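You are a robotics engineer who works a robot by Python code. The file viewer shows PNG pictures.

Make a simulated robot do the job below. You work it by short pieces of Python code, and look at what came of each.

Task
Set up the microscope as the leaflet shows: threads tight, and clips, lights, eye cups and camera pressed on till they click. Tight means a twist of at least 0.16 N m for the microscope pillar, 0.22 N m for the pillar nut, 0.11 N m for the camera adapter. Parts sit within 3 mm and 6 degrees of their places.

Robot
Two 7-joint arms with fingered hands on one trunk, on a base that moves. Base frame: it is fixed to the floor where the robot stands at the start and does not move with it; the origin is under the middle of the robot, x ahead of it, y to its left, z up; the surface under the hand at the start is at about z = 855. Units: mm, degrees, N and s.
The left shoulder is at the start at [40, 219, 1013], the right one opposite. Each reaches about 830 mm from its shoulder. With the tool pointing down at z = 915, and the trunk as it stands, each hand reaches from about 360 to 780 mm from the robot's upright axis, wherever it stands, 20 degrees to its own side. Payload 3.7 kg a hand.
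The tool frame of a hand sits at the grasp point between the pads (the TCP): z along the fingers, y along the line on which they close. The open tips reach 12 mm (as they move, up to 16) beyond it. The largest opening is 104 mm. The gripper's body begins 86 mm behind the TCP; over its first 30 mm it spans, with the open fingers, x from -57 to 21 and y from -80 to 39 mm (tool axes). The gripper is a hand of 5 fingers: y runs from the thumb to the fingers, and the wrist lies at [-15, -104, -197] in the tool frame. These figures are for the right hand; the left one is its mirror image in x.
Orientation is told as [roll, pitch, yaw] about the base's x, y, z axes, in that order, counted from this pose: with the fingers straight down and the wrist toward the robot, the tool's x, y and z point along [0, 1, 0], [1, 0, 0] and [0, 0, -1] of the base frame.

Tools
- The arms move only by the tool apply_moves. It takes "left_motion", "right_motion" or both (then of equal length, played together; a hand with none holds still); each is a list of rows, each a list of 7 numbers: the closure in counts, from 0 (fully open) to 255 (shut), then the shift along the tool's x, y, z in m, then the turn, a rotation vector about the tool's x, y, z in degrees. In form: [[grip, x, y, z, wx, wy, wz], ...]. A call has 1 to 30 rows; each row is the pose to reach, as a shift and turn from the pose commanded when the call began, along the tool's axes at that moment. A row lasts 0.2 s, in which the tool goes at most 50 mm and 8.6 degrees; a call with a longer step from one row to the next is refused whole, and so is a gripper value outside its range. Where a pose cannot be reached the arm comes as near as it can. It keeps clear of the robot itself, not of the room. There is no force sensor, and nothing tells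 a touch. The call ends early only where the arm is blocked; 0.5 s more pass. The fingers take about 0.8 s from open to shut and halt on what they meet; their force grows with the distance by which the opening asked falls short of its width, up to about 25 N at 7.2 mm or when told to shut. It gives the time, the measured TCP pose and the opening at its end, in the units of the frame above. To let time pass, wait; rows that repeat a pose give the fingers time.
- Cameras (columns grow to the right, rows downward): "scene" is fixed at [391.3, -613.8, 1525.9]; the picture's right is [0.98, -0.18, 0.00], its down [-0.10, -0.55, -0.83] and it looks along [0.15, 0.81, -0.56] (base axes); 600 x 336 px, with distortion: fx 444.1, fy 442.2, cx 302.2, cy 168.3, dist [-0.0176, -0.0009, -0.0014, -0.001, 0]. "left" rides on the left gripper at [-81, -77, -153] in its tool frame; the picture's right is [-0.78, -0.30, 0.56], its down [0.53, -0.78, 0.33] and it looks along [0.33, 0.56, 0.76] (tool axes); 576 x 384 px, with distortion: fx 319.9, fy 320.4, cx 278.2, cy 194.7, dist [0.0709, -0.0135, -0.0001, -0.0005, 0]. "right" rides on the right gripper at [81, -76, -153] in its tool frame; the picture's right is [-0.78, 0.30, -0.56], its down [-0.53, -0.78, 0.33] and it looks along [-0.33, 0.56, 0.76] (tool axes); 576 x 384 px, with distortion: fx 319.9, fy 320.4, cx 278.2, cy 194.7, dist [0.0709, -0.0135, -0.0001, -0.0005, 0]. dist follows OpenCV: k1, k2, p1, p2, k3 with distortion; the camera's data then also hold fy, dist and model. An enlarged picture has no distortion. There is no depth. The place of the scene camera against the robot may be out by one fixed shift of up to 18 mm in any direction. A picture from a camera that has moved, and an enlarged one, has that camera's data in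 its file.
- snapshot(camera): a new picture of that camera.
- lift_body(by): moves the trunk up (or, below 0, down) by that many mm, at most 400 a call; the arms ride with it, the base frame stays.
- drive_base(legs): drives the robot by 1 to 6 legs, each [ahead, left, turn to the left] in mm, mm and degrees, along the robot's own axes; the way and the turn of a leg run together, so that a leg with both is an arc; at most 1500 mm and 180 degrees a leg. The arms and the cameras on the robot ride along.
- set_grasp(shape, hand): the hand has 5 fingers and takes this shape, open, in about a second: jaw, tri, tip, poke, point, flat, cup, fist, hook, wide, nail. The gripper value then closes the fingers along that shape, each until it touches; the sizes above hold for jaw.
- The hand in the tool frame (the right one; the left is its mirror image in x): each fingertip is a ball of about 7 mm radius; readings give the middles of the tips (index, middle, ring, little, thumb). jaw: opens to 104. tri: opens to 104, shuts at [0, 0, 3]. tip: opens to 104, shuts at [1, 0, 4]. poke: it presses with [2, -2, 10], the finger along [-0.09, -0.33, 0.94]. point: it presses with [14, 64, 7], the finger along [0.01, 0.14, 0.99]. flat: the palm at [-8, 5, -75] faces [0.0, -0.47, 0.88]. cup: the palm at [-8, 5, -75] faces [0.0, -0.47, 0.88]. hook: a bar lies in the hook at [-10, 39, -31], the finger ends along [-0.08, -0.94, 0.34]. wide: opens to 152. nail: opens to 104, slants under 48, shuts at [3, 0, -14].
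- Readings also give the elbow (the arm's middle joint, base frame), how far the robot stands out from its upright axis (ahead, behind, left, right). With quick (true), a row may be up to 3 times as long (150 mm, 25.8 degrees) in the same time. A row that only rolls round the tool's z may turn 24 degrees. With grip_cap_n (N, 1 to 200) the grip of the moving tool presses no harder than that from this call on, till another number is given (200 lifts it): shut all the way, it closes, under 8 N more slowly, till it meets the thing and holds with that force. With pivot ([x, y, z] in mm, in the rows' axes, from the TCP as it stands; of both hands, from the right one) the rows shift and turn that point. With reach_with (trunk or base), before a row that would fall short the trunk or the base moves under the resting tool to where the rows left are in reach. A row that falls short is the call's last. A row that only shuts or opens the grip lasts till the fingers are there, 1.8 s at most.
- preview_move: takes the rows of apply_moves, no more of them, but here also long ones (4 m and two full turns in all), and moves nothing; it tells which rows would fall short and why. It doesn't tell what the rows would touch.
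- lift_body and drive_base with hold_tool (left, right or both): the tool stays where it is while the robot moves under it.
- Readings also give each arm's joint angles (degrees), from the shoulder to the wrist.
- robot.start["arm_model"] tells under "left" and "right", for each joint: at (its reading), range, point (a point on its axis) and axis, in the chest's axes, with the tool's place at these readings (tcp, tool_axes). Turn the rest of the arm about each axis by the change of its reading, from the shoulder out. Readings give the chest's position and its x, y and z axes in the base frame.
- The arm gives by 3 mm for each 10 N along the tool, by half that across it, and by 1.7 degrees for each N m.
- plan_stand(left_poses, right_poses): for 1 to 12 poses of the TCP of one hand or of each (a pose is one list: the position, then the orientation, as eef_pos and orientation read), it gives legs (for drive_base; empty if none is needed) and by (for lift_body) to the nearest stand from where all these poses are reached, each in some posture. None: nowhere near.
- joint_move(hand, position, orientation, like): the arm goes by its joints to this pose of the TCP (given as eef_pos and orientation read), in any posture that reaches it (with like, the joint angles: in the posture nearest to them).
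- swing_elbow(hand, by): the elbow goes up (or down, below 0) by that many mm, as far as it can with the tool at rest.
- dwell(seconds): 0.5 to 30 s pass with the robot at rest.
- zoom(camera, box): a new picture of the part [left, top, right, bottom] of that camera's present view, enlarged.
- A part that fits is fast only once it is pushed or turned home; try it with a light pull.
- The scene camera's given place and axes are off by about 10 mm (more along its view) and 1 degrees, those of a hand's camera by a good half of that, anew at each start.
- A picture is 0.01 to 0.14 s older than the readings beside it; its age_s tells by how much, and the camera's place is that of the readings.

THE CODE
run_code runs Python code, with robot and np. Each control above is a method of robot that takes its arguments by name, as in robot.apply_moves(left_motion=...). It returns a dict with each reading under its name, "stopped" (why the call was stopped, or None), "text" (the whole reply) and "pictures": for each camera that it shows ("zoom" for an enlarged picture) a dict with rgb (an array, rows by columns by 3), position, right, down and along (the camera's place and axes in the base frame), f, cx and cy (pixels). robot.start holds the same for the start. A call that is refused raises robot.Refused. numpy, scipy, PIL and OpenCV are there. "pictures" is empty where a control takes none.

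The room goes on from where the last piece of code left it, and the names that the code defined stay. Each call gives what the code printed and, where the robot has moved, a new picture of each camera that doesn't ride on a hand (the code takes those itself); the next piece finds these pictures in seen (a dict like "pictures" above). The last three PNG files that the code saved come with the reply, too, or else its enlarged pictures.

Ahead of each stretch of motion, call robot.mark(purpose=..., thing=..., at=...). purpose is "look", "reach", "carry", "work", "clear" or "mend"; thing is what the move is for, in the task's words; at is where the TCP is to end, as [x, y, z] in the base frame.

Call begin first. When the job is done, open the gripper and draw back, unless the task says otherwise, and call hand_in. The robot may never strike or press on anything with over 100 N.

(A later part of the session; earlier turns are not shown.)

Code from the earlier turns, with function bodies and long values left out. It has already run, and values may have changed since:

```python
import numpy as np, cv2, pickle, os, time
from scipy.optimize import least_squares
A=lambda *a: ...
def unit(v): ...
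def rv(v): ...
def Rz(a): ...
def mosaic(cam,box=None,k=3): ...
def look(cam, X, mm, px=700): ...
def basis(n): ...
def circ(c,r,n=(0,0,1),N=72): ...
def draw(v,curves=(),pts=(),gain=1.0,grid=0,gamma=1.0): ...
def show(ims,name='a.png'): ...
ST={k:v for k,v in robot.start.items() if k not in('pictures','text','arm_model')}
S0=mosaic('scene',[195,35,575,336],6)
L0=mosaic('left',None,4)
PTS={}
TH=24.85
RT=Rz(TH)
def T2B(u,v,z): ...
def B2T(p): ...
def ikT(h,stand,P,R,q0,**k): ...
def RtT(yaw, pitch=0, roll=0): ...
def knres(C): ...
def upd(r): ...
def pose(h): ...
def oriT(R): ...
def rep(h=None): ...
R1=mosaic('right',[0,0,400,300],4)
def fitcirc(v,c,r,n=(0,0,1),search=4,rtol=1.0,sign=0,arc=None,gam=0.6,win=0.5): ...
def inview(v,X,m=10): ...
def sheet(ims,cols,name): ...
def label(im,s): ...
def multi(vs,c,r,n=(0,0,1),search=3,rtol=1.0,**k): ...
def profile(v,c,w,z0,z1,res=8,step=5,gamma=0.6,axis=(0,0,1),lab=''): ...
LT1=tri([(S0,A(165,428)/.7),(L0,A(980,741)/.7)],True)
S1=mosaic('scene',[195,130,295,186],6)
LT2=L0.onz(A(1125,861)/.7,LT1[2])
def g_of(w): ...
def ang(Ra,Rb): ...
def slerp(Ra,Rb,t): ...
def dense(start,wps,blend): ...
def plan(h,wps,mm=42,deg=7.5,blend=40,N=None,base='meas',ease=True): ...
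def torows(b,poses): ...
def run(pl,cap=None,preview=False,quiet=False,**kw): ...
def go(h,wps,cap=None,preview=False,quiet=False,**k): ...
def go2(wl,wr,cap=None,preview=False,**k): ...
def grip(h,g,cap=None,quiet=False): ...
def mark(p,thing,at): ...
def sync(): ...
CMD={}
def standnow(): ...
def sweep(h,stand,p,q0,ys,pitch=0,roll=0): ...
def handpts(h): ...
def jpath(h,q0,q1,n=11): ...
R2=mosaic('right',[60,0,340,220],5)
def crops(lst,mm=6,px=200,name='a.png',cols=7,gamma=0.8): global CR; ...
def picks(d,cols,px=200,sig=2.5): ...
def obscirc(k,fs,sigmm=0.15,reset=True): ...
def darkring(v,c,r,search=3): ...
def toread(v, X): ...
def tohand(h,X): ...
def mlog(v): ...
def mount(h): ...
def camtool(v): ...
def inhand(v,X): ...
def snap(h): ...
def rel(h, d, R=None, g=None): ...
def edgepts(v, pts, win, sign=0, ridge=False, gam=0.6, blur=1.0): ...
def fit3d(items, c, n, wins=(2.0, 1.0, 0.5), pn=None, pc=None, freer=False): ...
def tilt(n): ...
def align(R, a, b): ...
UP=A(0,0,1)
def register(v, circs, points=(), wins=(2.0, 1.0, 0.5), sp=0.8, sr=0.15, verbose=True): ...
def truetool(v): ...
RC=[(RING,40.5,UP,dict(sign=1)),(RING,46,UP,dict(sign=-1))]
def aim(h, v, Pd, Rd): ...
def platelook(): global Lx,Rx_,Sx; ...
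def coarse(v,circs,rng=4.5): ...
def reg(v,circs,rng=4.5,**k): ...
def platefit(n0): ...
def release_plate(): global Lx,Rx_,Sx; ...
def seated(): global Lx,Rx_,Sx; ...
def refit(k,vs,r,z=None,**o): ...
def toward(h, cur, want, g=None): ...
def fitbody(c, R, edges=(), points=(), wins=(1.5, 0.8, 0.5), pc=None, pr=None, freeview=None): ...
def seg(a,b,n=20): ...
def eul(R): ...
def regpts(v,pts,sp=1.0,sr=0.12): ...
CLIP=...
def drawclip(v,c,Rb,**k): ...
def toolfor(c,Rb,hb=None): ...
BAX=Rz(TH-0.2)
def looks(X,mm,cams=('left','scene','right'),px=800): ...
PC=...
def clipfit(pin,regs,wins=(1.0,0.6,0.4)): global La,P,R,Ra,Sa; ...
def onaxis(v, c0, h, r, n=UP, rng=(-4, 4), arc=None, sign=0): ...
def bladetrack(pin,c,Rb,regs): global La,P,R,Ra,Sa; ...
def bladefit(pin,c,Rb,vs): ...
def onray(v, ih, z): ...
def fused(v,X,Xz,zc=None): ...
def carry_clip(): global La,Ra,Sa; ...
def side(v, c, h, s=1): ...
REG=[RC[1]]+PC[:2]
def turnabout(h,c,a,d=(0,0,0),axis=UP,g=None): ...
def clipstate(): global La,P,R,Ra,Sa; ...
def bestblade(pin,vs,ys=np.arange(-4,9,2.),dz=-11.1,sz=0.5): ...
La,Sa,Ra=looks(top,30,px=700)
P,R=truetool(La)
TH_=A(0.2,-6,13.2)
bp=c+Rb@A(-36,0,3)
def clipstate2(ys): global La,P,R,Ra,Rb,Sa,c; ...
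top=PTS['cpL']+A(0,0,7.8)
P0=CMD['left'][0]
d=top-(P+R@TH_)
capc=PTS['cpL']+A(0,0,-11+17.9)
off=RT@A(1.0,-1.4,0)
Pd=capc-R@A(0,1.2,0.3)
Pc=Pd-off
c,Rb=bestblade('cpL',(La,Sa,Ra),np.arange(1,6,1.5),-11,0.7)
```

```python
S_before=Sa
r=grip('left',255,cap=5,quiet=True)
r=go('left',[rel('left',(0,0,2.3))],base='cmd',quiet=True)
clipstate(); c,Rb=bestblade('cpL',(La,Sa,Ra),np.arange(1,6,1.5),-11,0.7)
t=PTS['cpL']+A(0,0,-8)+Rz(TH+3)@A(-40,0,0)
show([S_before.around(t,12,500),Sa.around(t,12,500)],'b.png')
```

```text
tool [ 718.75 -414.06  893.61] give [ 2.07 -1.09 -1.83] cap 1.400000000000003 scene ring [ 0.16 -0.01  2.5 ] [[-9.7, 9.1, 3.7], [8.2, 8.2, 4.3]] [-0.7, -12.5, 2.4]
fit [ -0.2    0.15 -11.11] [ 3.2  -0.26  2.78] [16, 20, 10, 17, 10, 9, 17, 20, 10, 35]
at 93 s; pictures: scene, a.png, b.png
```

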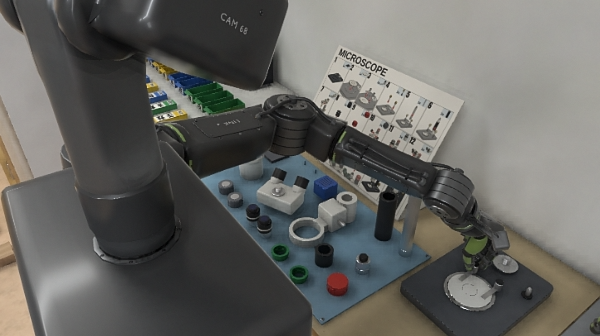

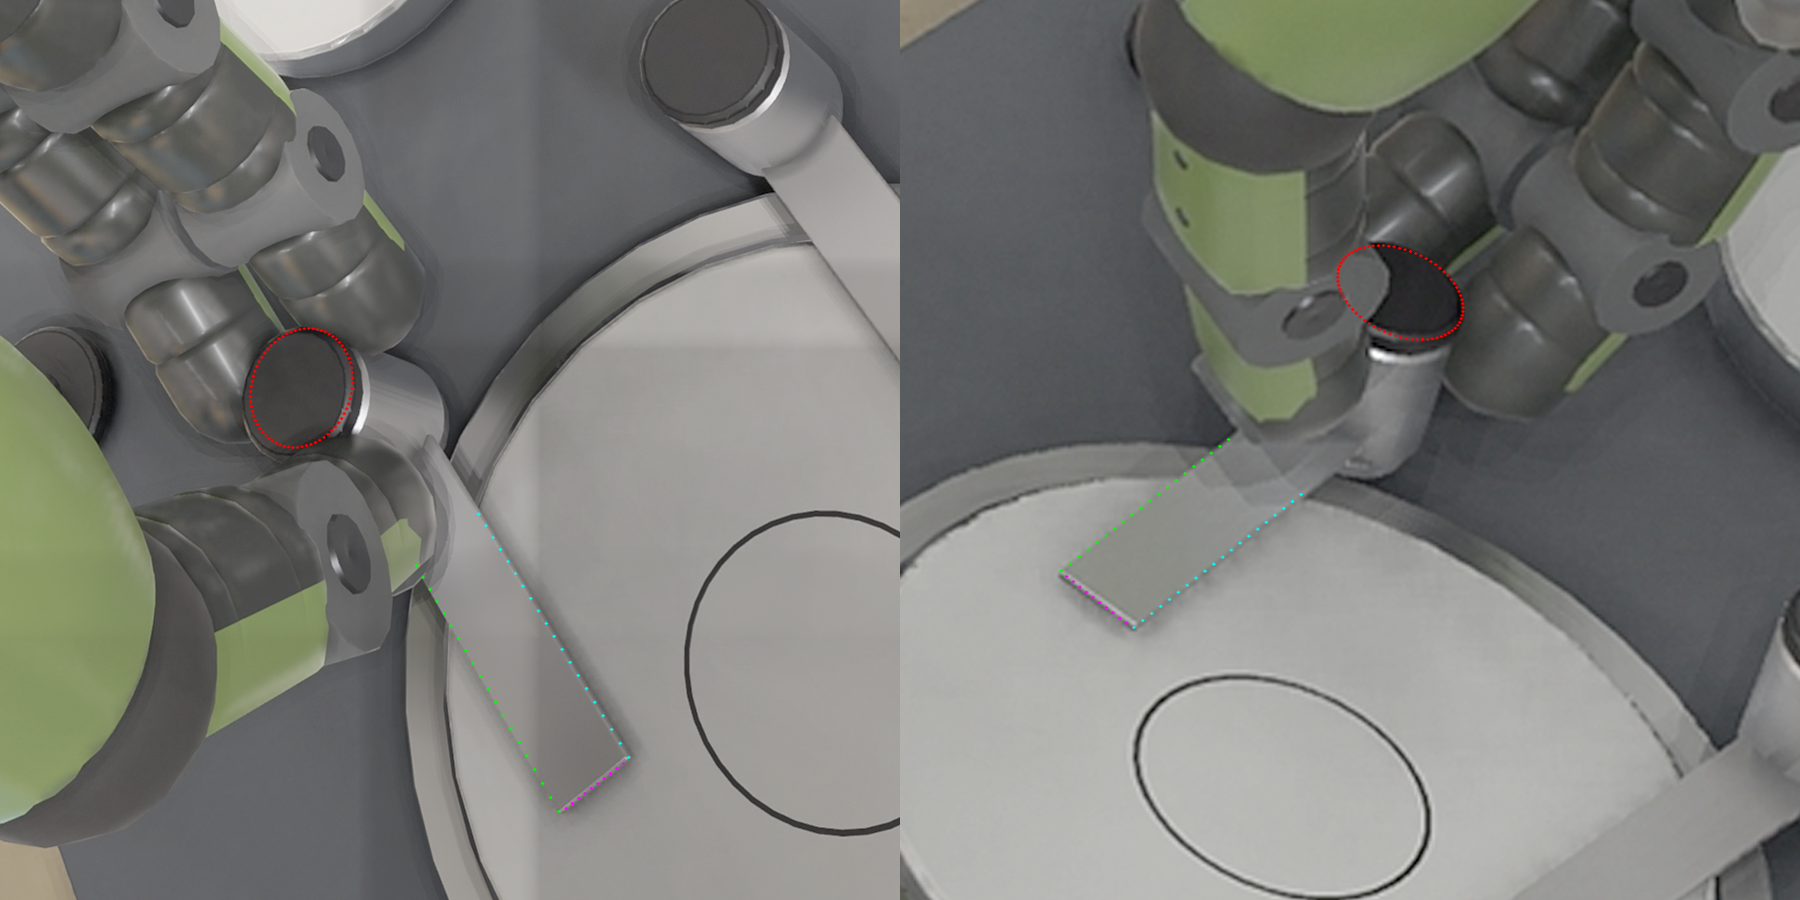

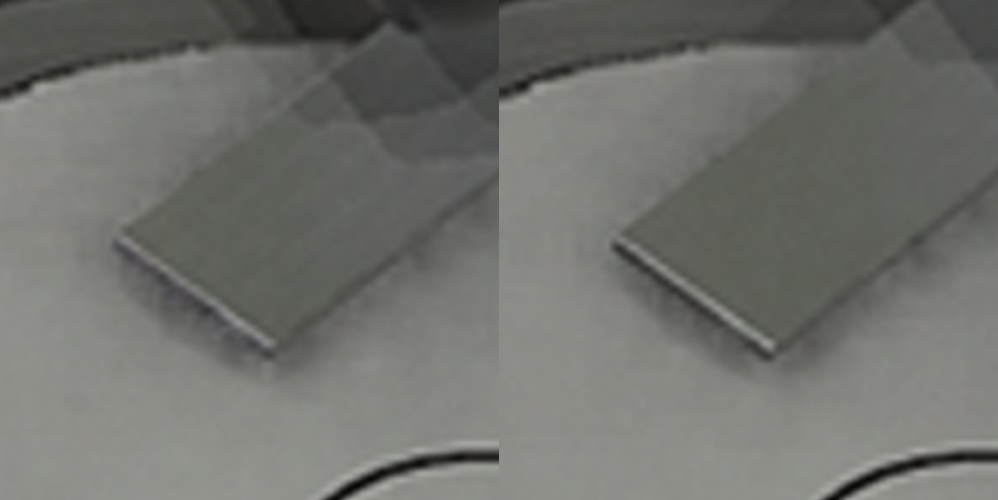

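```python
lib10=r'''
def handspheres(h,w):
    a=w/2
    S=[(0,-(a+8),4,9),(0,-(a+8)*.65-17,-22,10.5),(0,-42,-55,14),(-4,-46,-80,21),
       (-9,a+7,4,8),(-9,.55*a+27,-10,9),(-9,44+.1*a,-32,10),(-8,32,-75,14),
       (9,a+7,4,8),(9,.55*a+32,-6,9),(9,53+.1*a,-27,10),(11,36,-72,14),
       (26,-6,-58,9),(26,10,-44,10),(26,30,-48,10),(38,-7,-64,9),(40,8,-52,10),(42,25,-57,10),
       (5,12,-92,22),(36,12,-90,22),(18,-25,-115,35),(15,-62,-140,40),(15,-104,-197,52),(-84,-82,-160,30),(-45,-78,-160,15)]
    S=np.array(S,float)
    if h=='right': S[:,0]*=-1
    return S
def dcyl(X,o):
    u,v,r,z0,z1=o; dr=np.hypot(X[:,0]-u,X[:,1]-v)-r; dz=np.maximum(X[:,2]-z1,z0-X[:,2])
    return np.where((dr>0)&(dz>0),np.hypot(dr,dz),np.maximum(dr,dz))
def clear(h,poses,skip=(),extra=None,arm=True,lim=25):
    best={}; q=A(ST[h+'_joint angles'])
    for i,(P,R,g) in enumerate(poses):
        w=104*(1-g/255.) if g<254 else ST[h+'_grip_width']
        S=handspheres(h,w); nm=list(range(len(S)))
        if extra is not None: S=np.vstack([S,extra]); nm+=['held']*len(extra)
        X=P+S[:,:3]@R.T; r=S[:,3]
        if arm:
            q,e,pts=ikT(h,standnow(),P,R,q,it=15); F=np.linspace(pts[5],pts[3],7)[1:]; X=np.vstack([X,F]); r=np.r_[r,[45]*5,60]; nm+=['arm']*6
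        X=X@RT
        ds={k:dcyl(X,o)-r for k,o in OB.items() if not any(k.startswith(s) for s in skip)}
        ds['table']=X[:,2]-854-r; ds['wall']=917-X[:,0]-r
        ds['leaflet']=np.where((abs(X[:,1])<210+r)&(X[:,2]<1116+r),(722+.577*(X[:,2]-855)-X[:,0])*.866-r,999)
        ds['rack']=np.linalg.norm(np.maximum(0,np.c_[700-X[:,0],X[:,1]+655,X[:,2]-1010]),axis=1)-r
        for k,d in ds.items():
            j=d.argmin()
            if d[j]<best.get(k,(lim,))[0]: best[k]=(round(float(d[j]),1),i,nm[j])
    print(' clearance',h,len(poses),'rows:',sorted(best.items(),key=lambda x:x[1][0]))
def check(h,wps,skip=(),extra=None,base='cmd',prev=True,**k):
    b,ps=plan(h,wps,base=base,**{**k,'mm':15}); clear(h,ps,skip,extra)
    if prev:
        b,ps=plan(h,wps,base=base,**k); st=max(1,int(np.ceil(len(ps)/30))); t=robot.preview_move(**{h+'_motion':torows(b,ps[::-1][::st][::-1])})['text']; print(' ',len(ps),t.split('\n')[0])
'''
open('lib10.py','w').write(lib10); exec(lib10)
Sl=mosaic('scene',[195,130,295,186],6)
LT={}
for k,p in(('lt1',LT1),('lt2',LT2)):
    c,r,fs=multi([S1,L0],A(p[0],p[1],944),7.6,search=2,rtol=1); LT[k]=c; print(k,B2T(c),r,[(round(f[2],2),round(f[3],2)) for f in fs])
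show([profile(Sl,LT[k],20,840,952,lab=k) for k in LT]+[draw(L0.around(LT['lt1'],25,500),[circ(LT['lt1'],r)])],'a.png')
OB={'lt1':(528,208,13,854,944),'lt2':(458,208,13,854,944),'body':(539.3,137.8,27,854,954),'bodyF':(539.3,137.8,35,854,918),
'knA':(454,112.7,18,854,876),'knB':(448.2,55.2,18,854,876),'head1':(530,10,40,854,902),'head2':(530,-50,40,854,902),'headT':(565,-5,50,854,935),
'cam':(660,-40,30,854,892),'sleeve':(632.7,-130.8,21,854,910),'block':(592,-131,33,854,900),'aring':(523,-131,38,854,872),
'spL':(659.5,-226,18,854,964),'pil':(659.4,-291,12.5,854,1068),'spS':(506.7,-212.3,18,854,888),'nut':(484.9,-283,20,854,875),'adap':(555.2,-275.4,14,854,894),
'ey1':(447.4,-32.8,15,854,904),'ey2':(447.8,-80,15,854,904),'cup1':(442,-149.3,18,854,870),'cup2':(439.2,-220.2,18,854,870),
'clipL':(718.9,-414.4,7,870,893),'clipR':(718.7,-468.6,7,870,893),'stud':(781.8,-441.8,6,870,895),'flange':(781.8,-441.8,24,870,880)}
```

```text
lt1 [529.18 207.02 943.85] 8.017798499525302 [(np.float64(7.91), 0.5), (np.float64(8.13), 0.72)]
lt2 [458.62 206.88 943.55] 8.220606485922616 [(np.float64(8.43), 0.38), (np.float64(8.01), 0.57)]
at 93 s; pictures: a.png
```

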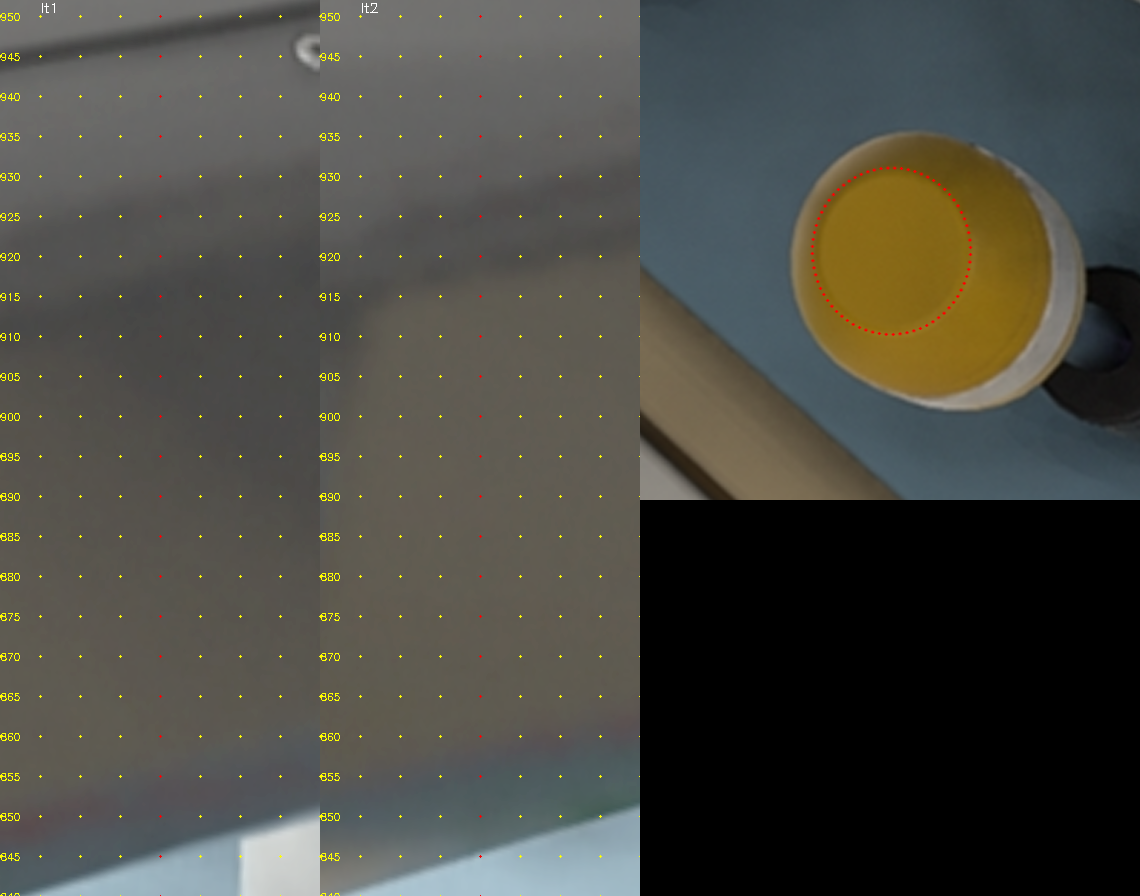

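```python
LT['lt1'][2]=LT['lt2'][2]=943.8
mark('clear','clip',pose('left')[0]+A(0,0,60))
r=grip('left',g_of(26),quiet=True)
Rg=RtT(0); G=LT['lt1']-A(0,0,10)
wl=[rel('left',(0,0,50),g=g_of(30)),(T2B(570,-400,1010),Rg,g_of(42)),(T2B(540,-100,1030),None),(G+A(0,0,85),None),(G+A(0,0,32),None)]
check('left',wl+[(G,None)],blend=45)
mark('reach','light',G)
r=go('left',wl,base='cmd',blend=45)
Lx=look('left',LT['lt1']-A(0,0,25),45,800); mlog(Lx); f=fitcirc(Lx,LT['lt1'],8,search=5,rtol=0.2); print(f[1:],fused(Lx,f[0],LT['lt1'],22))
Sx=look('scene',PTS['cpL']+RT@A(-15,-27,0),55,900)
show([draw(Lx,[circ(f[0],f[1])]),profile(S1,LT['lt1'],20,845,950,7.5)],'a.png')
show(draw(Sx,[PTS[p]+A(0,0,-11.05)+CLIP[k]@Rz(TH+y).T for p,y in(('cpL',2.8),('cpR',-1)) for k in('top','el','er')]),'b.png')
```

```text
clearance left 60 rows: [('lt1', (5.8, 58, 0)), ('clipL', (6.3, 0, 4)), ('lt2', (14.8, 59, 1)), ('pil', (21.8, 19, 10)), ('bodyF', (22.2, 59, 4)), ('flange', (24.1, 0, 4))]
  23 every row is in reach
left T [529.9  205.21 963.9 ] [-0.3   0.3   0.05] w 40.6 q [ 86.  96. -92.  82. 102. -48. -18.] elb [ 149.  133. 1193.] t 99.4
   off from aim (table axes) [ 0.72 -1.81 -1.9 ] [-0.3   0.3   0.05]
(np.float64(8.196160355958064), 0.8555555555555556) (array([ 1.74, -0.62, 20.42]), array([19.17, 20.09, 22.  ]))
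at 99 s; pictures: scene, a.png, b.png
```

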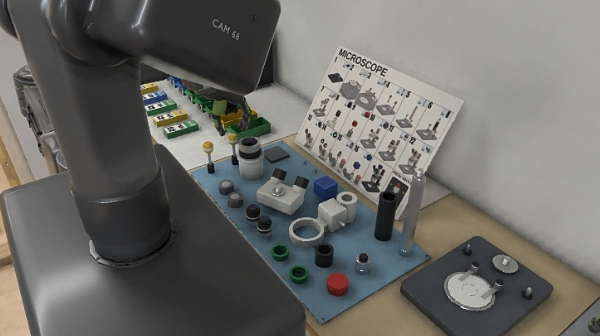

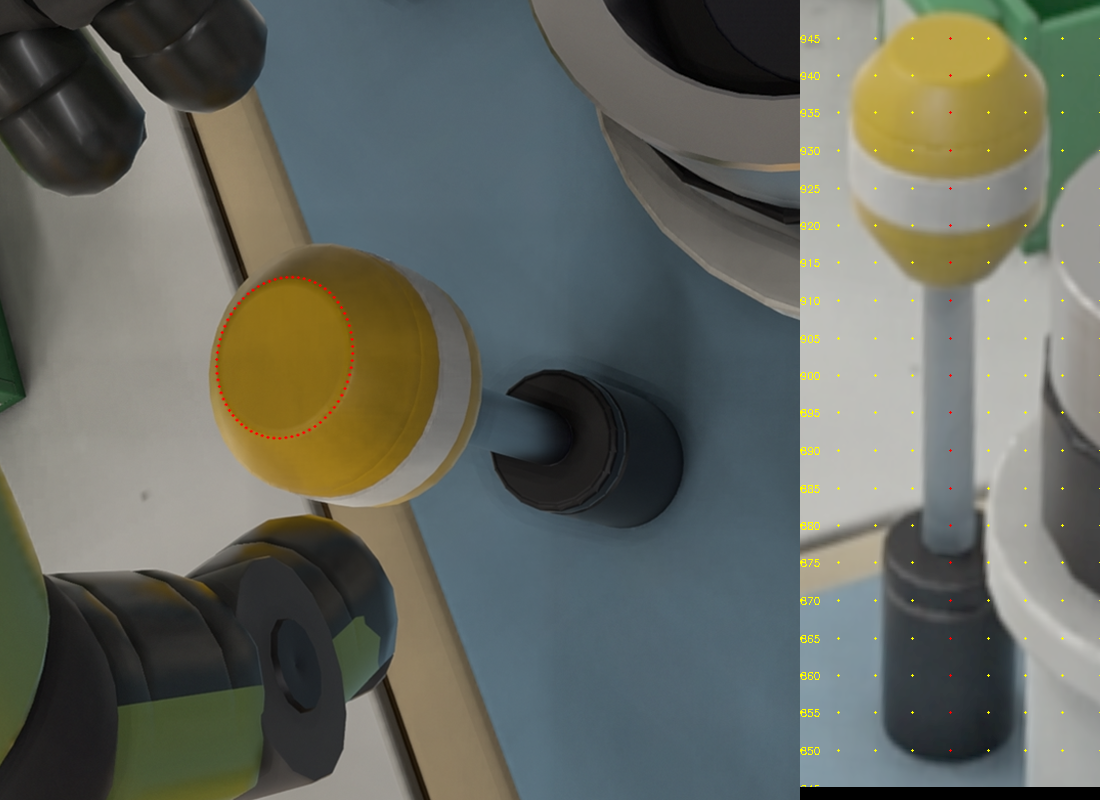

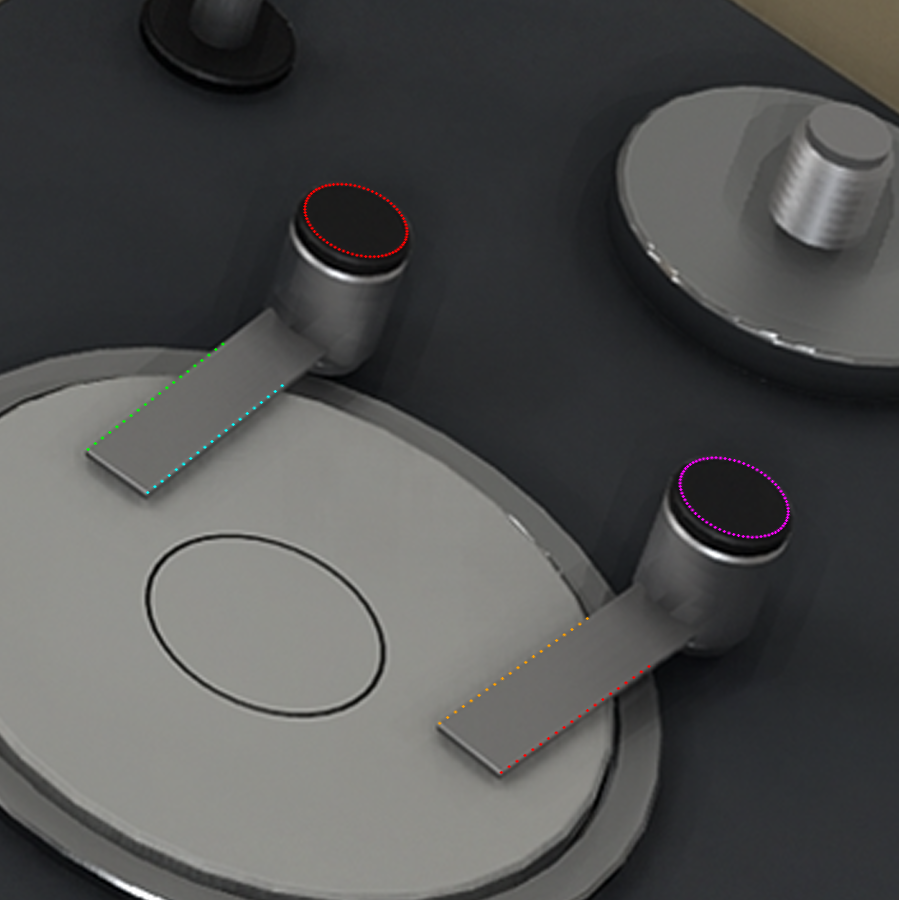

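```python
def pick(h,top,r,hover_z,want,cap,lift,sign=0,tol=2.2,n=UP,rng=5,mmv=None,name='a.png'):
    v=look(h,top,mmv or (r+16),600); mlog(v); f=fitcirc(v,top,r,n,search=rng,rtol=0.2,sign=sign); ih,zs=fused(v,f[0],top,hover_z); print('hover',ih,zs,f[1:])
    go(h,[toward(h,ih,want)],base='cmd',mm=13,quiet=True)
    v2=look(h,top,mmv or (r+16),600); mlog(v2); f2=fitcirc(v2,top,r,n,search=rng,rtol=0.2,sign=sign); ih,zs=fused(v2,f2[0],top,want[2]); print('at',ih,zs,f2[1:])
    show([draw(v,[circ(f[0],f[1],n)],gamma=0.7),draw(v2,[circ(f2[0],f2[1],n)],gamma=0.7)],name)
    if np.hypot(ih[0]-want[0],ih[1]-want[1])>tol: print('NOT CENTRED'); return None
    grip(h,255,cap=cap)
    return ih
ih=pick('left',LT['lt1'],8.1,22,(0,0.9,-8.8),12,40,tol=2.5)
if ih is not None:
    mark('carry','light',PTS['lpR']+A(0,0,63))
    r=go('left',[rel('left',(0,0,35))],base='cmd',mm=15); print(ST['left_fingertips'])
    P,R=pose('left'); La=look('left',P+R@A(0,0,40),55,900); mlog(La); Sa=look('scene',P+R@A(0,0,40),55,700)
    show([draw(La,gamma=0.6),draw(Sa,gamma=0.6)],'b.png')
```

```text
hover [ 1.72 -0.61 20.42] [19.17 20.09 22.  ] (np.float64(8.204507807830447), 0.8111111111111111)
at [ 0.78  0.67 -8.75] [-9.04 -8.4  -8.8 ] (np.float64(8.178499294145), 0.7444444444444444)
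left T [529.07 206.26 935.1 ] [-0.2   0.3   0.15] w 18.3 q [ 83.  95. -95.  81. 105. -43. -20.] elb [ 148.  132. 1192.] t 102.0
   tips [[-9.3, 15.3, 3.9], [9.3, 15.9, 3.7], [25.4, -7.3, -56.3], [36.0, -8.1, -63.0], [-0.2, -18.4, 3.1]]
left T [527.81 206.4  972.  ] [-0.3   0.3   0.05] w 18.6 q [ 85.  96. -90.  82. 102. -50. -18.] elb [ 146.  130. 1195.] t 103.9
   off from aim (table axes) [ 0.14 -2.34  0.42] [-0.3   0.3   0.05]
[[-8.5, 13.3, 3.6], [9.3, 15.9, 3.7], [25.4, -4.9, -65.3], [37.1, -5.2, -70.6], [-0.2, -18.4, 3.1]]
at 104 s; pictures: scene, a.png, b.png
```

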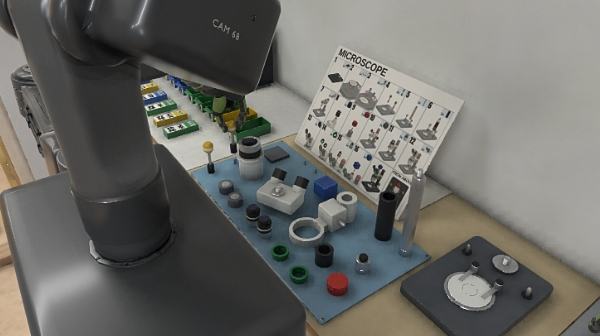

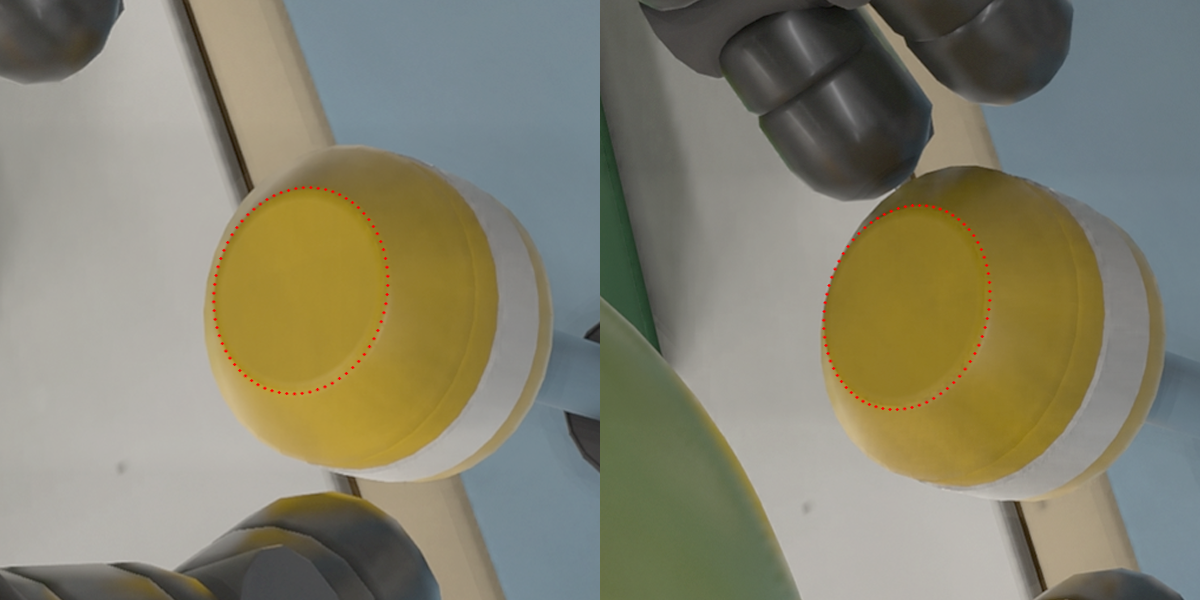

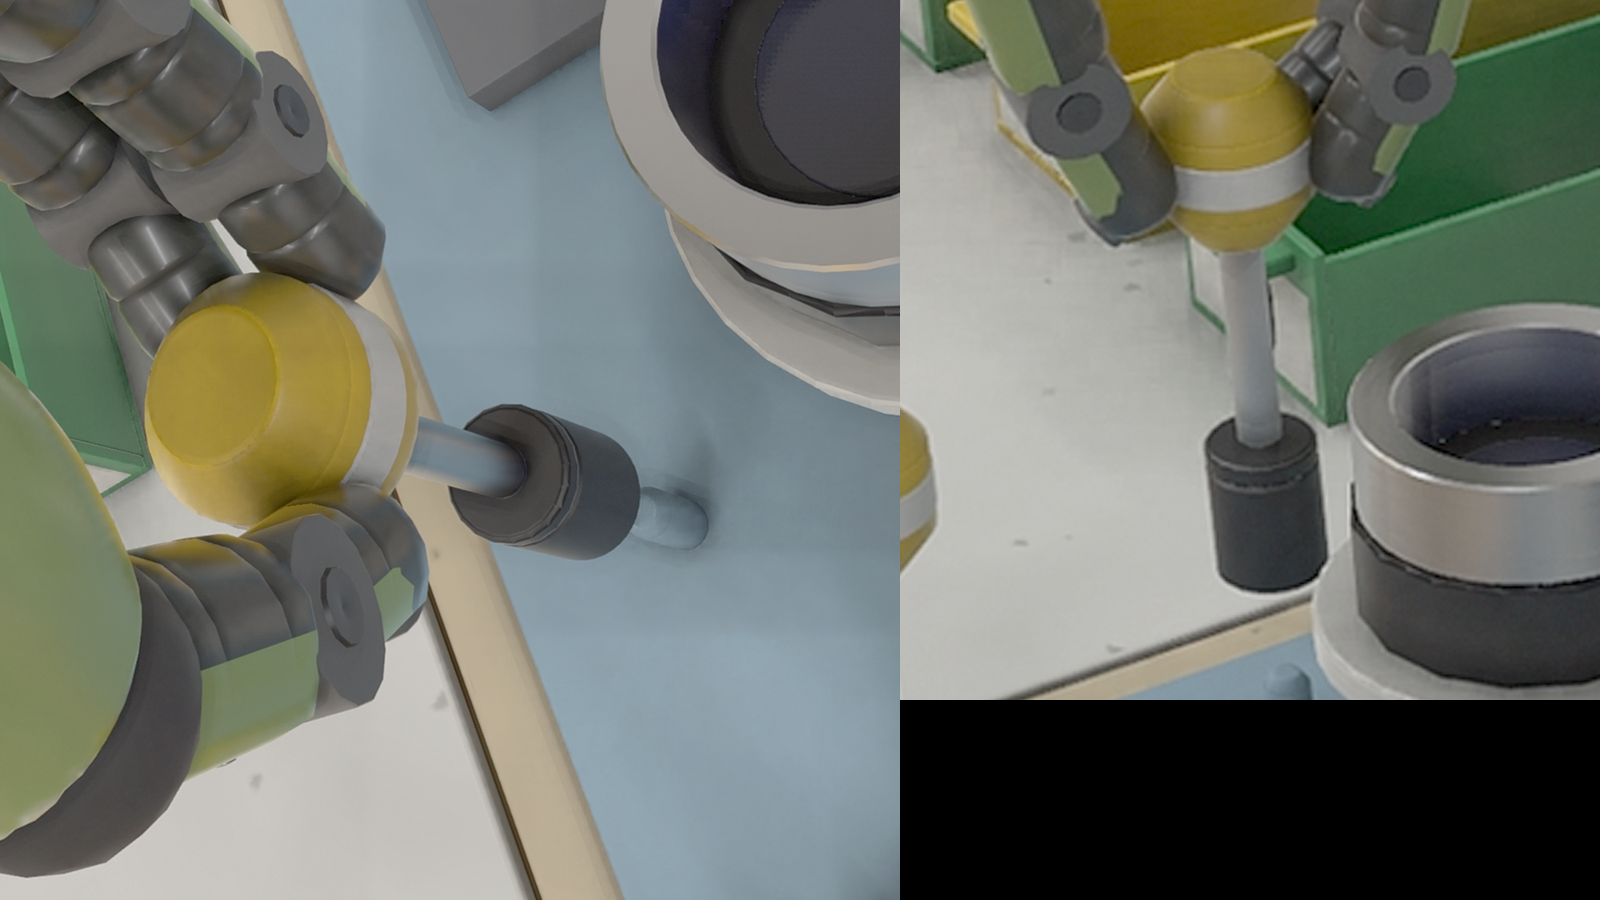

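```python
lib11=r'''
def revcurves(v,model,c,n,N=60):
    # returns polylines in the frame (a,b,n), with outward directions
    a,b=basis(n); out=[]; cam=v.pose()[0]
    for m in model:
        if m[0]=='c':
            _,h,r,arc=m[:4]; w=cam-(c+n*h); w=unit(w-n*(w@n)); t0=np.arctan2(w@b,w@a)
            ts={'all':np.linspace(0,2*np.pi,N,endpoint=False),'near':np.linspace(-1.45,1.45,N//2),'far':np.pi+np.linspace(-1.45,1.45,N//2)}[arc]+t0
            d=np.c_[np.cos(ts),np.sin(ts),0*ts]; out.append((d*r+[0,0,h],d,m[4] if len(m)>4 else 0,np.c_[-np.sin(ts),np.cos(ts),0*ts]))
        else:
            _,h0,h1,r=m[:4]; w=cam-c; w=w-n*(w@n); D=np.linalg.norm(w); t0=np.arctan2(w@b,w@a)
            for s in(-1,1):
                t=t0+s*np.arccos(min(1,r/D)); hs=np.linspace(h0,h1,int(np.clip((h1-h0)/1.0,6,40))); d=np.tile([np.cos(t),np.sin(t),0],(len(hs),1))
                out.append((d*r+np.c_[0*hs,0*hs,hs],d,m[4] if len(m)>4 else 0,np.tile([0,0,1.],(len(hs),1))))
    return out,np.array([a,b,n]).T
def revdraw(v,model,c,n,**k):
    cs,F=revcurves(v,model,A(c),unit(n),40); return draw(v,[np.vstack([c+p@F.T for p,_,_,_ in cs])],**k)
def fitrev(vs,model,c,n,wins=(2.5,1.2,0.6),pc=None,pn=None,models=None,href=0):
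    c=A(c); n=unit(n); c00=c+n*href; n00=n.copy()
    G=[cv2.GaussianBlur(((v.img/255.)**0.6).astype('f4'),(0,0),1.0) for v in vs]
    for win in wins:
        E=[]
        for i,(v,g) in enumerate(zip(vs,G)):
            cs,F=revcurves(v,models[i] if models else model,c,n); sc=v.f/np.linalg.norm(c-v.pose()[0]); ds=np.arange(-win*sc,win*sc+.01,0.25)
            for p,d,sg,tg in cs:
                X=c+p@F.T; u=v.proj(X); t=v.proj(X+0.1*tg@F.T)-u; nn=np.c_[t[:,1],-t[:,0]]; nn/=np.linalg.norm(nn,axis=1,keepdims=True)+1e-9
                nn*=np.sign(((v.proj(X+0.1*d@F.T)-u)*nn).sum(1))[:,None]
                S=lambda e: cv2.remap(g,(u[:,0,None]+nn[:,0,None]*(ds+e)).astype('f4'),(u[:,1,None]+nn[:,1,None]*(ds+e)).astype('f4'),cv2.INTER_LINEAR)
                Dd=S(1)-S(-1); m=sg*Dd.mean(-1) if sg else np.linalg.norm(Dd,axis=-1)/1.73
                m=m*(1-0.3*(ds/ds[-1])**2); k=m.argmax(1); s=m.max(1); ok=(k>0)&(k<len(ds)-1)&(s>0.006)&(u.min(1)>5)&(u[:,0]<g.shape[1]-5)&(u[:,1]<g.shape[0]-5)
                if ok.any(): E.append((i,v,p[ok]@F.T,(u+nn*ds[k][:,None])[ok],nn[ok],sc))
        a,b=basis(n)
        def res(x):
            Q=rv(a*x[3]+b*x[4]); out=[((v.proj(c+x[:3]+p@Q.T)-e)*nn).sum(1)/sc for i,v,p,e,nn,sc in E]
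            pr=list(np.degrees(np.cross(Q@n,n00))*(0.3/pn if pn else 1e-3))+list(RT.T@(c+x[:3]+Q@n*href-c00)*(0.3/A(pc) if pc is not None else 1e-3))
            return np.concatenate(out+[pr])
        def loss(z):
            r=np.array([np.log1p(z),1/(1+z),-1/(1+z)**2]); r[0,-6:]=z[-6:]; r[1,-6:]=1; r[2,-6:]=0; return r
        o=least_squares(res,np.zeros(5),loss=loss,f_scale=max(0.1,win/6)); x=o.x; c=c+x[:3]; n=rv(a*x[3]+b*x[4])@n
    k=np.cumsum([0]+[len(e[2]) for e in E]); q=[[0,0] for v in vs]
    for j,e in enumerate(E): q[e[0]][0]+=int((np.abs(o.fun[k[j]:k[j+1]])<0.25).sum()); q[e[0]][1]+=len(e[2])
    return c,n,q
'''
open('lib11.py','w').write(lib11); exec(lib11)
LIGHT=[('c',0.5,9,'near',1),('l',1,19,9,1),('c',23,9,'far',1),('l',30,56,3.5),('c',72.7,13,'near'),('c',80.2,13,'near'),('c',89.8,8.1,'all')]
P,R=camtool(La)
c,n,q=fitrev([La,Sa],LIGHT,P+R@A(0,3,81),UP,wins=(4,2.5,1.2,0.6)); print(R.T@(c-P),tilt(n),q)
show([revdraw(v,LIGHT,c,n,gamma=0.6) for v in(La,Sa)],'a.png')
hc,hn=R.T@(c-P),R.T@n
Rd=align(RtT(-22),hn,UP); Pd=PTS['lpR']+A(0,0,8)-Rd@hc; print(B2T(Pd),oriT(Rd))
del OB['lt1']
wl=[(T2B(530,190,1060),None),(T2B(555,-140,1075),None),(T2B(580,-410,1060),None),(Pd+A(0,0,40),Rd),(Pd,Rd)]
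check('left',wl,extra=np.array([[0,3,72,10],[0,2,40,5]]),blend=50)
```

```text
[ 1.5   0.71 80.09] [-0.74 -0.31] [[199, 247], [164, 251]]
[ 752.05 -510.92  979.19] [ -0.42   1.14 -22.  ]
 clearance left 63 rows: [('body', (18.7, 5, 'held')), ('bodyF', (21.9, 1, 'held')), ('pil', (24.3, 38, 10))]
  24 every row is in reach
at 104 s; pictures: scene, a.png
```

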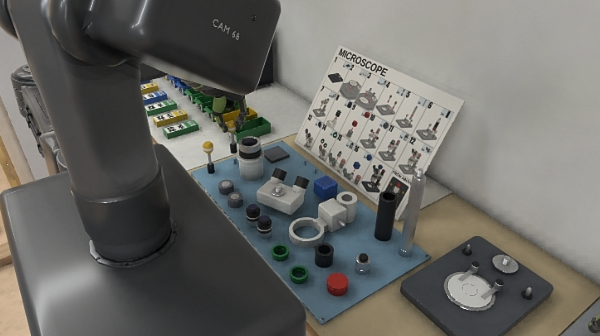

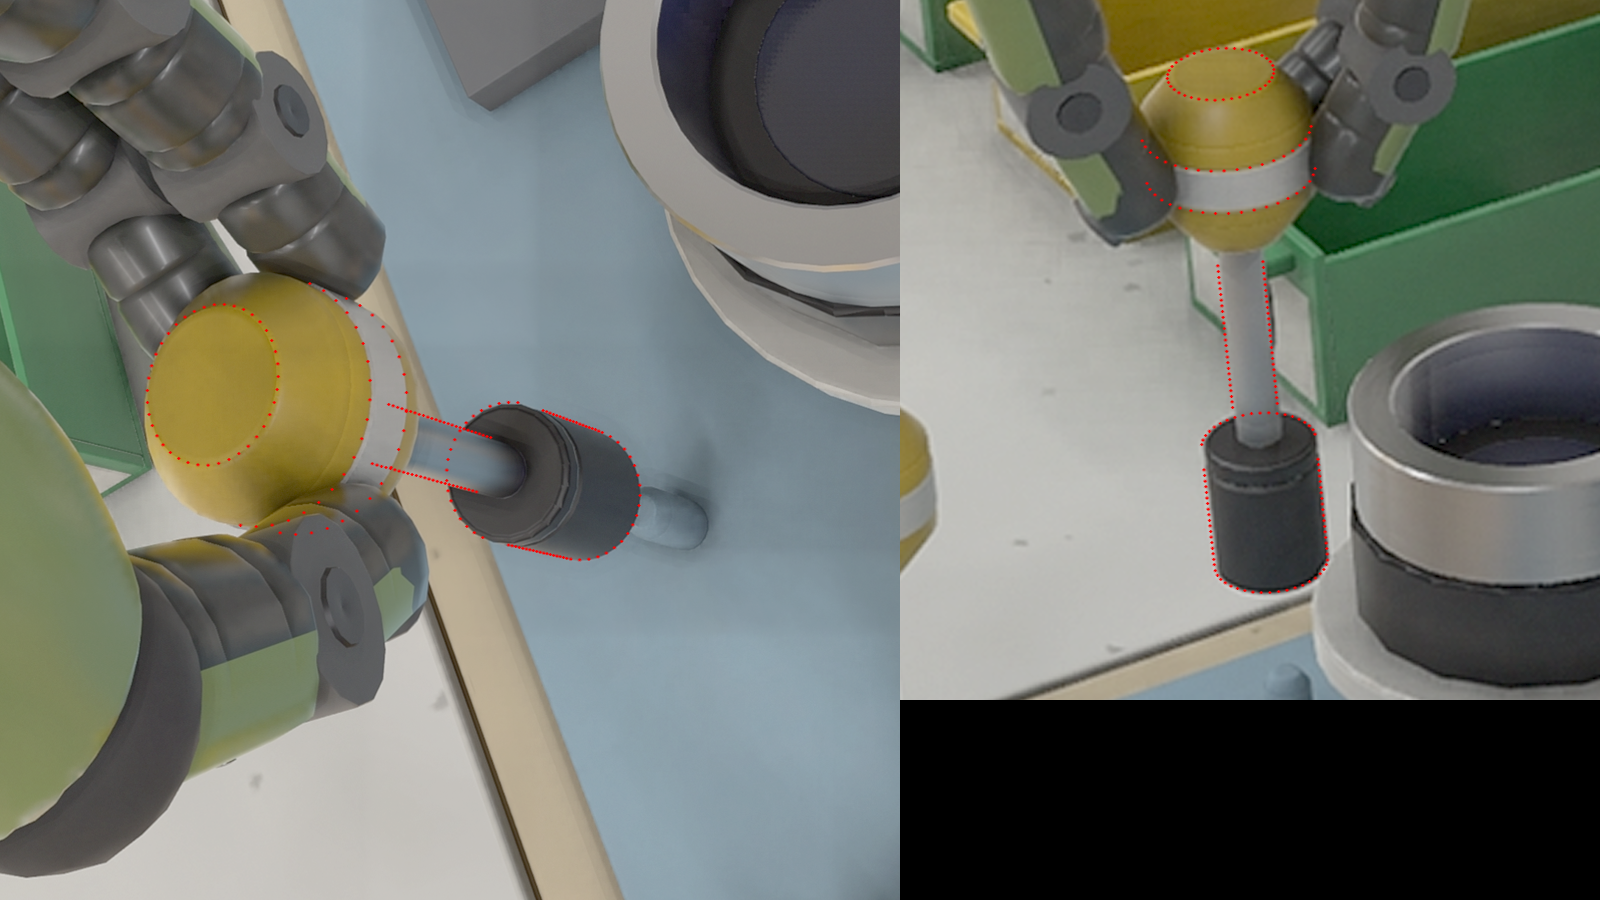

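```python
r=go('left',wl,base='cmd',blend=50)
fc,n_,dr,q=fit3d([(v,0,24.2,dict(sign=-1,arc=(-1,0.1))) for v in(S0,R1,R2)],A(PTS['stud'][0],PTS['stud'][1],879),UP,wins=(1.5,0.8,0.4),pn=0.01,pc=(0.1,0.1,3),freer=True); print(B2T(fc),24.2+dr,q)
FL=(fc,24.2+dr,UP,dict(sign=-1,arc=(-1,0.1)))
CAPS=[(PTS[p]+A(0,0,-11.05+17.9),6.75,UP,dict(sign=1,arc=(-1,0.1))) for p in('cpL','cpR')]
BREG=[FL,(PTS['stud'],5.0,UP),RC[1]]+CAPS+PC[:2]
def visible(v,circs): return [c for c in circs if inview(v,c[0],0)] or circs
def held(h,model,X,mm,regs,n0=None,cams=('left','scene','right'),wins=(3,1.5,0.7),px=900,ref=None,**k):
    global VS,P,R
    VS=looks(X,mm,cams,px)
    for v in VS:
        if v.cam!='scene': reg(v,visible(v,regs))
    own=[v for v in VS if v.cam==h][0]; P,R=truetool(own); VS.sort(key=lambda v:v.cam!=h)
    c,n,q=fitrev(VS,model,P+R@hc,R@hn,wins,**k); ref=X if ref is None else ref
    print('foot',B2T(c-ref),'tilt',tilt(n),q,'in hand',R.T@(c-P),'give',B2T(P-CMD[h][0]))
    ims=[revdraw(v,model,c,n,pts=[ref],gamma=0.6) for v in VS]; show(ims[:2],'a.png')
    if len(ims)>2: show(ims[2],'b.png')
    return c,n
c,n=held('left',LIGHT,PTS['lpR']+RT@A(0,20,25),75,BREG,ref=PTS['lpR'])
```

```text
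left T [ 754.59 -511.8   977.1 ] [ -0.8    1.1  -21.85] w 18.2 q [ 85.  -5. -84.  48.  62. -61.  36.] elb [ 474. -234. 1174.] t 109.8
   off from aim (table axes) [ 2.53 -0.87 -2.09] [-0.36  0.1   0.16]
[ 781.9  -441.84  878.67] 23.77984936100766 [43, 30, 30]
 reg left [-0.46 -1.91  0.14  0.13 -0.07  0.01] [15, 26, 42] []
 reg right [ 0.53  0.29  0.69 -0.03 -0.09  0.03] [37, 82, 37, 33] []
foot [ 3.82 -3.66  5.89] tilt [0.91 1.91] [[145, 240], [163, 242], [171, 249]] in hand [-0.17  0.8  81.67] give [ 4.32 -1.57 -0.55]
at 110 s; pictures: scene, a.png, b.png
```

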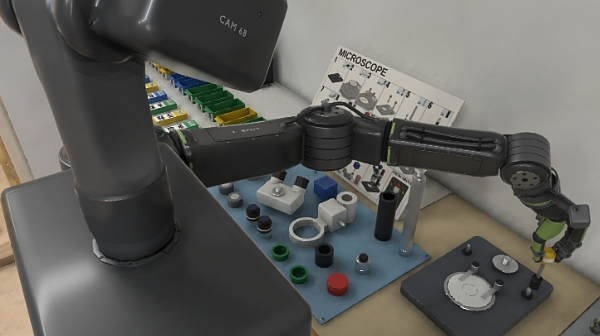

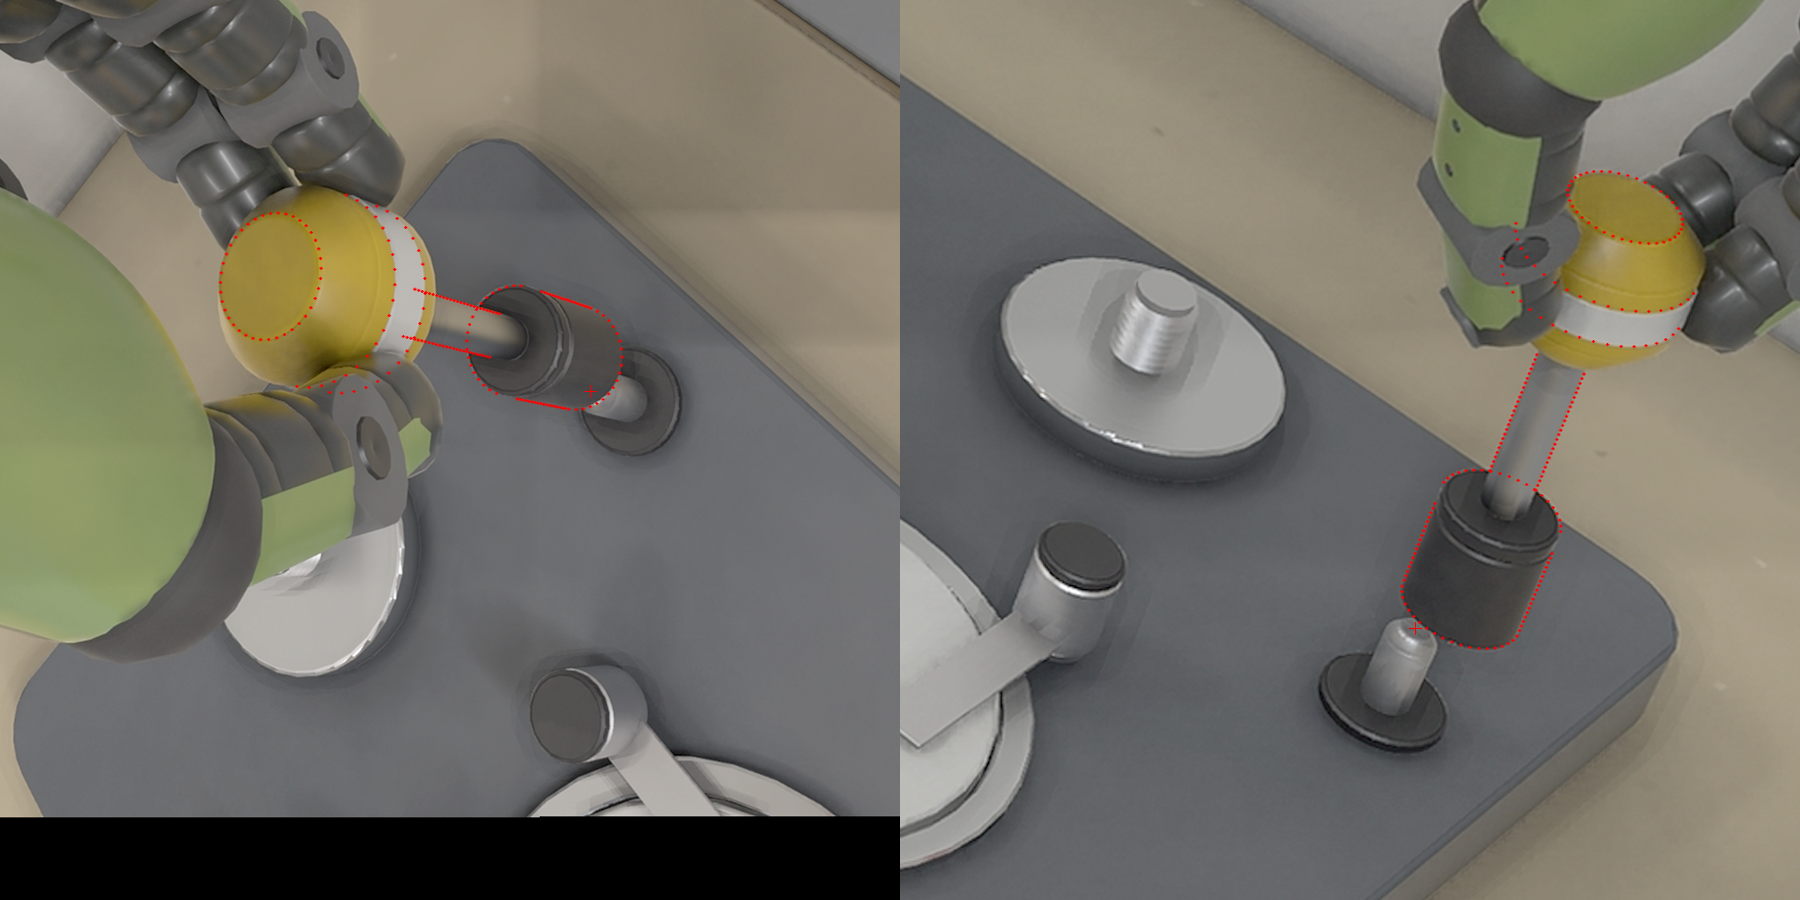

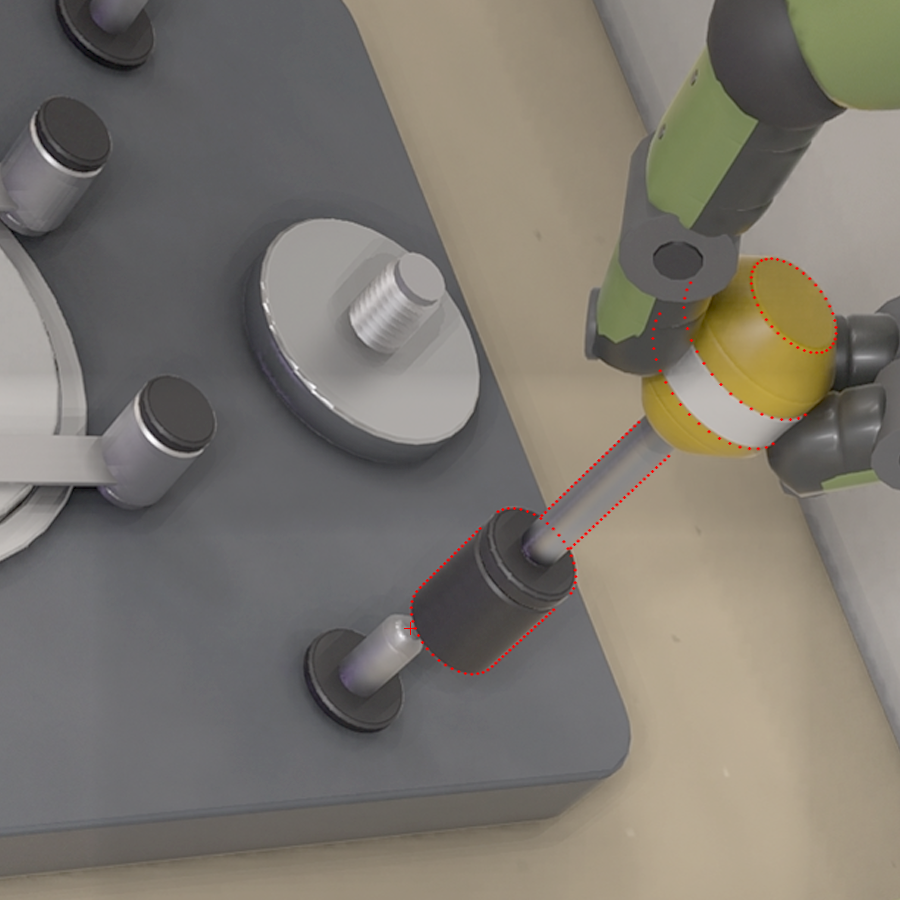

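```python
def bring(h,c,n,target,nd=UP,mm=5,yaw=0):
    global hc,hn
    hc,hn=R.T@(c-P),R.T@n
    Rd=rv(unit(nd)*yaw)@align(R,hn,nd); Pd=A(target)-Rd@hc
    Pc,Rc=CMD[h]; return go(h,[(Pc+(Pd-P),Rd@R.T@Rc)],base='cmd',mm=mm,deg=4,quiet=True)
r=bring('left',c,n,PTS['lpR']+A(0,0,2))
c,n=held('left',LIGHT,PTS['lpR']+RT@A(0,20,25),75,BREG,ref=PTS['lpR'])
```

```text
reg left [-1.33 -2.25  1.07  0.16 -0.09  0.04] [13, 13, 45] []
 reg right [ 0.54  0.28  0.73 -0.01 -0.1   0.03] [37, 83, 34, 31] []
foot [-1.74  1.49  3.06] tilt [-0.27 -1.77] [[136, 232], [179, 250], [172, 248]] in hand [ 1.91  0.09 81.13] give [ 2.52 -2.69 -0.11]
at 111 s; pictures: scene, a.png, b.png
```

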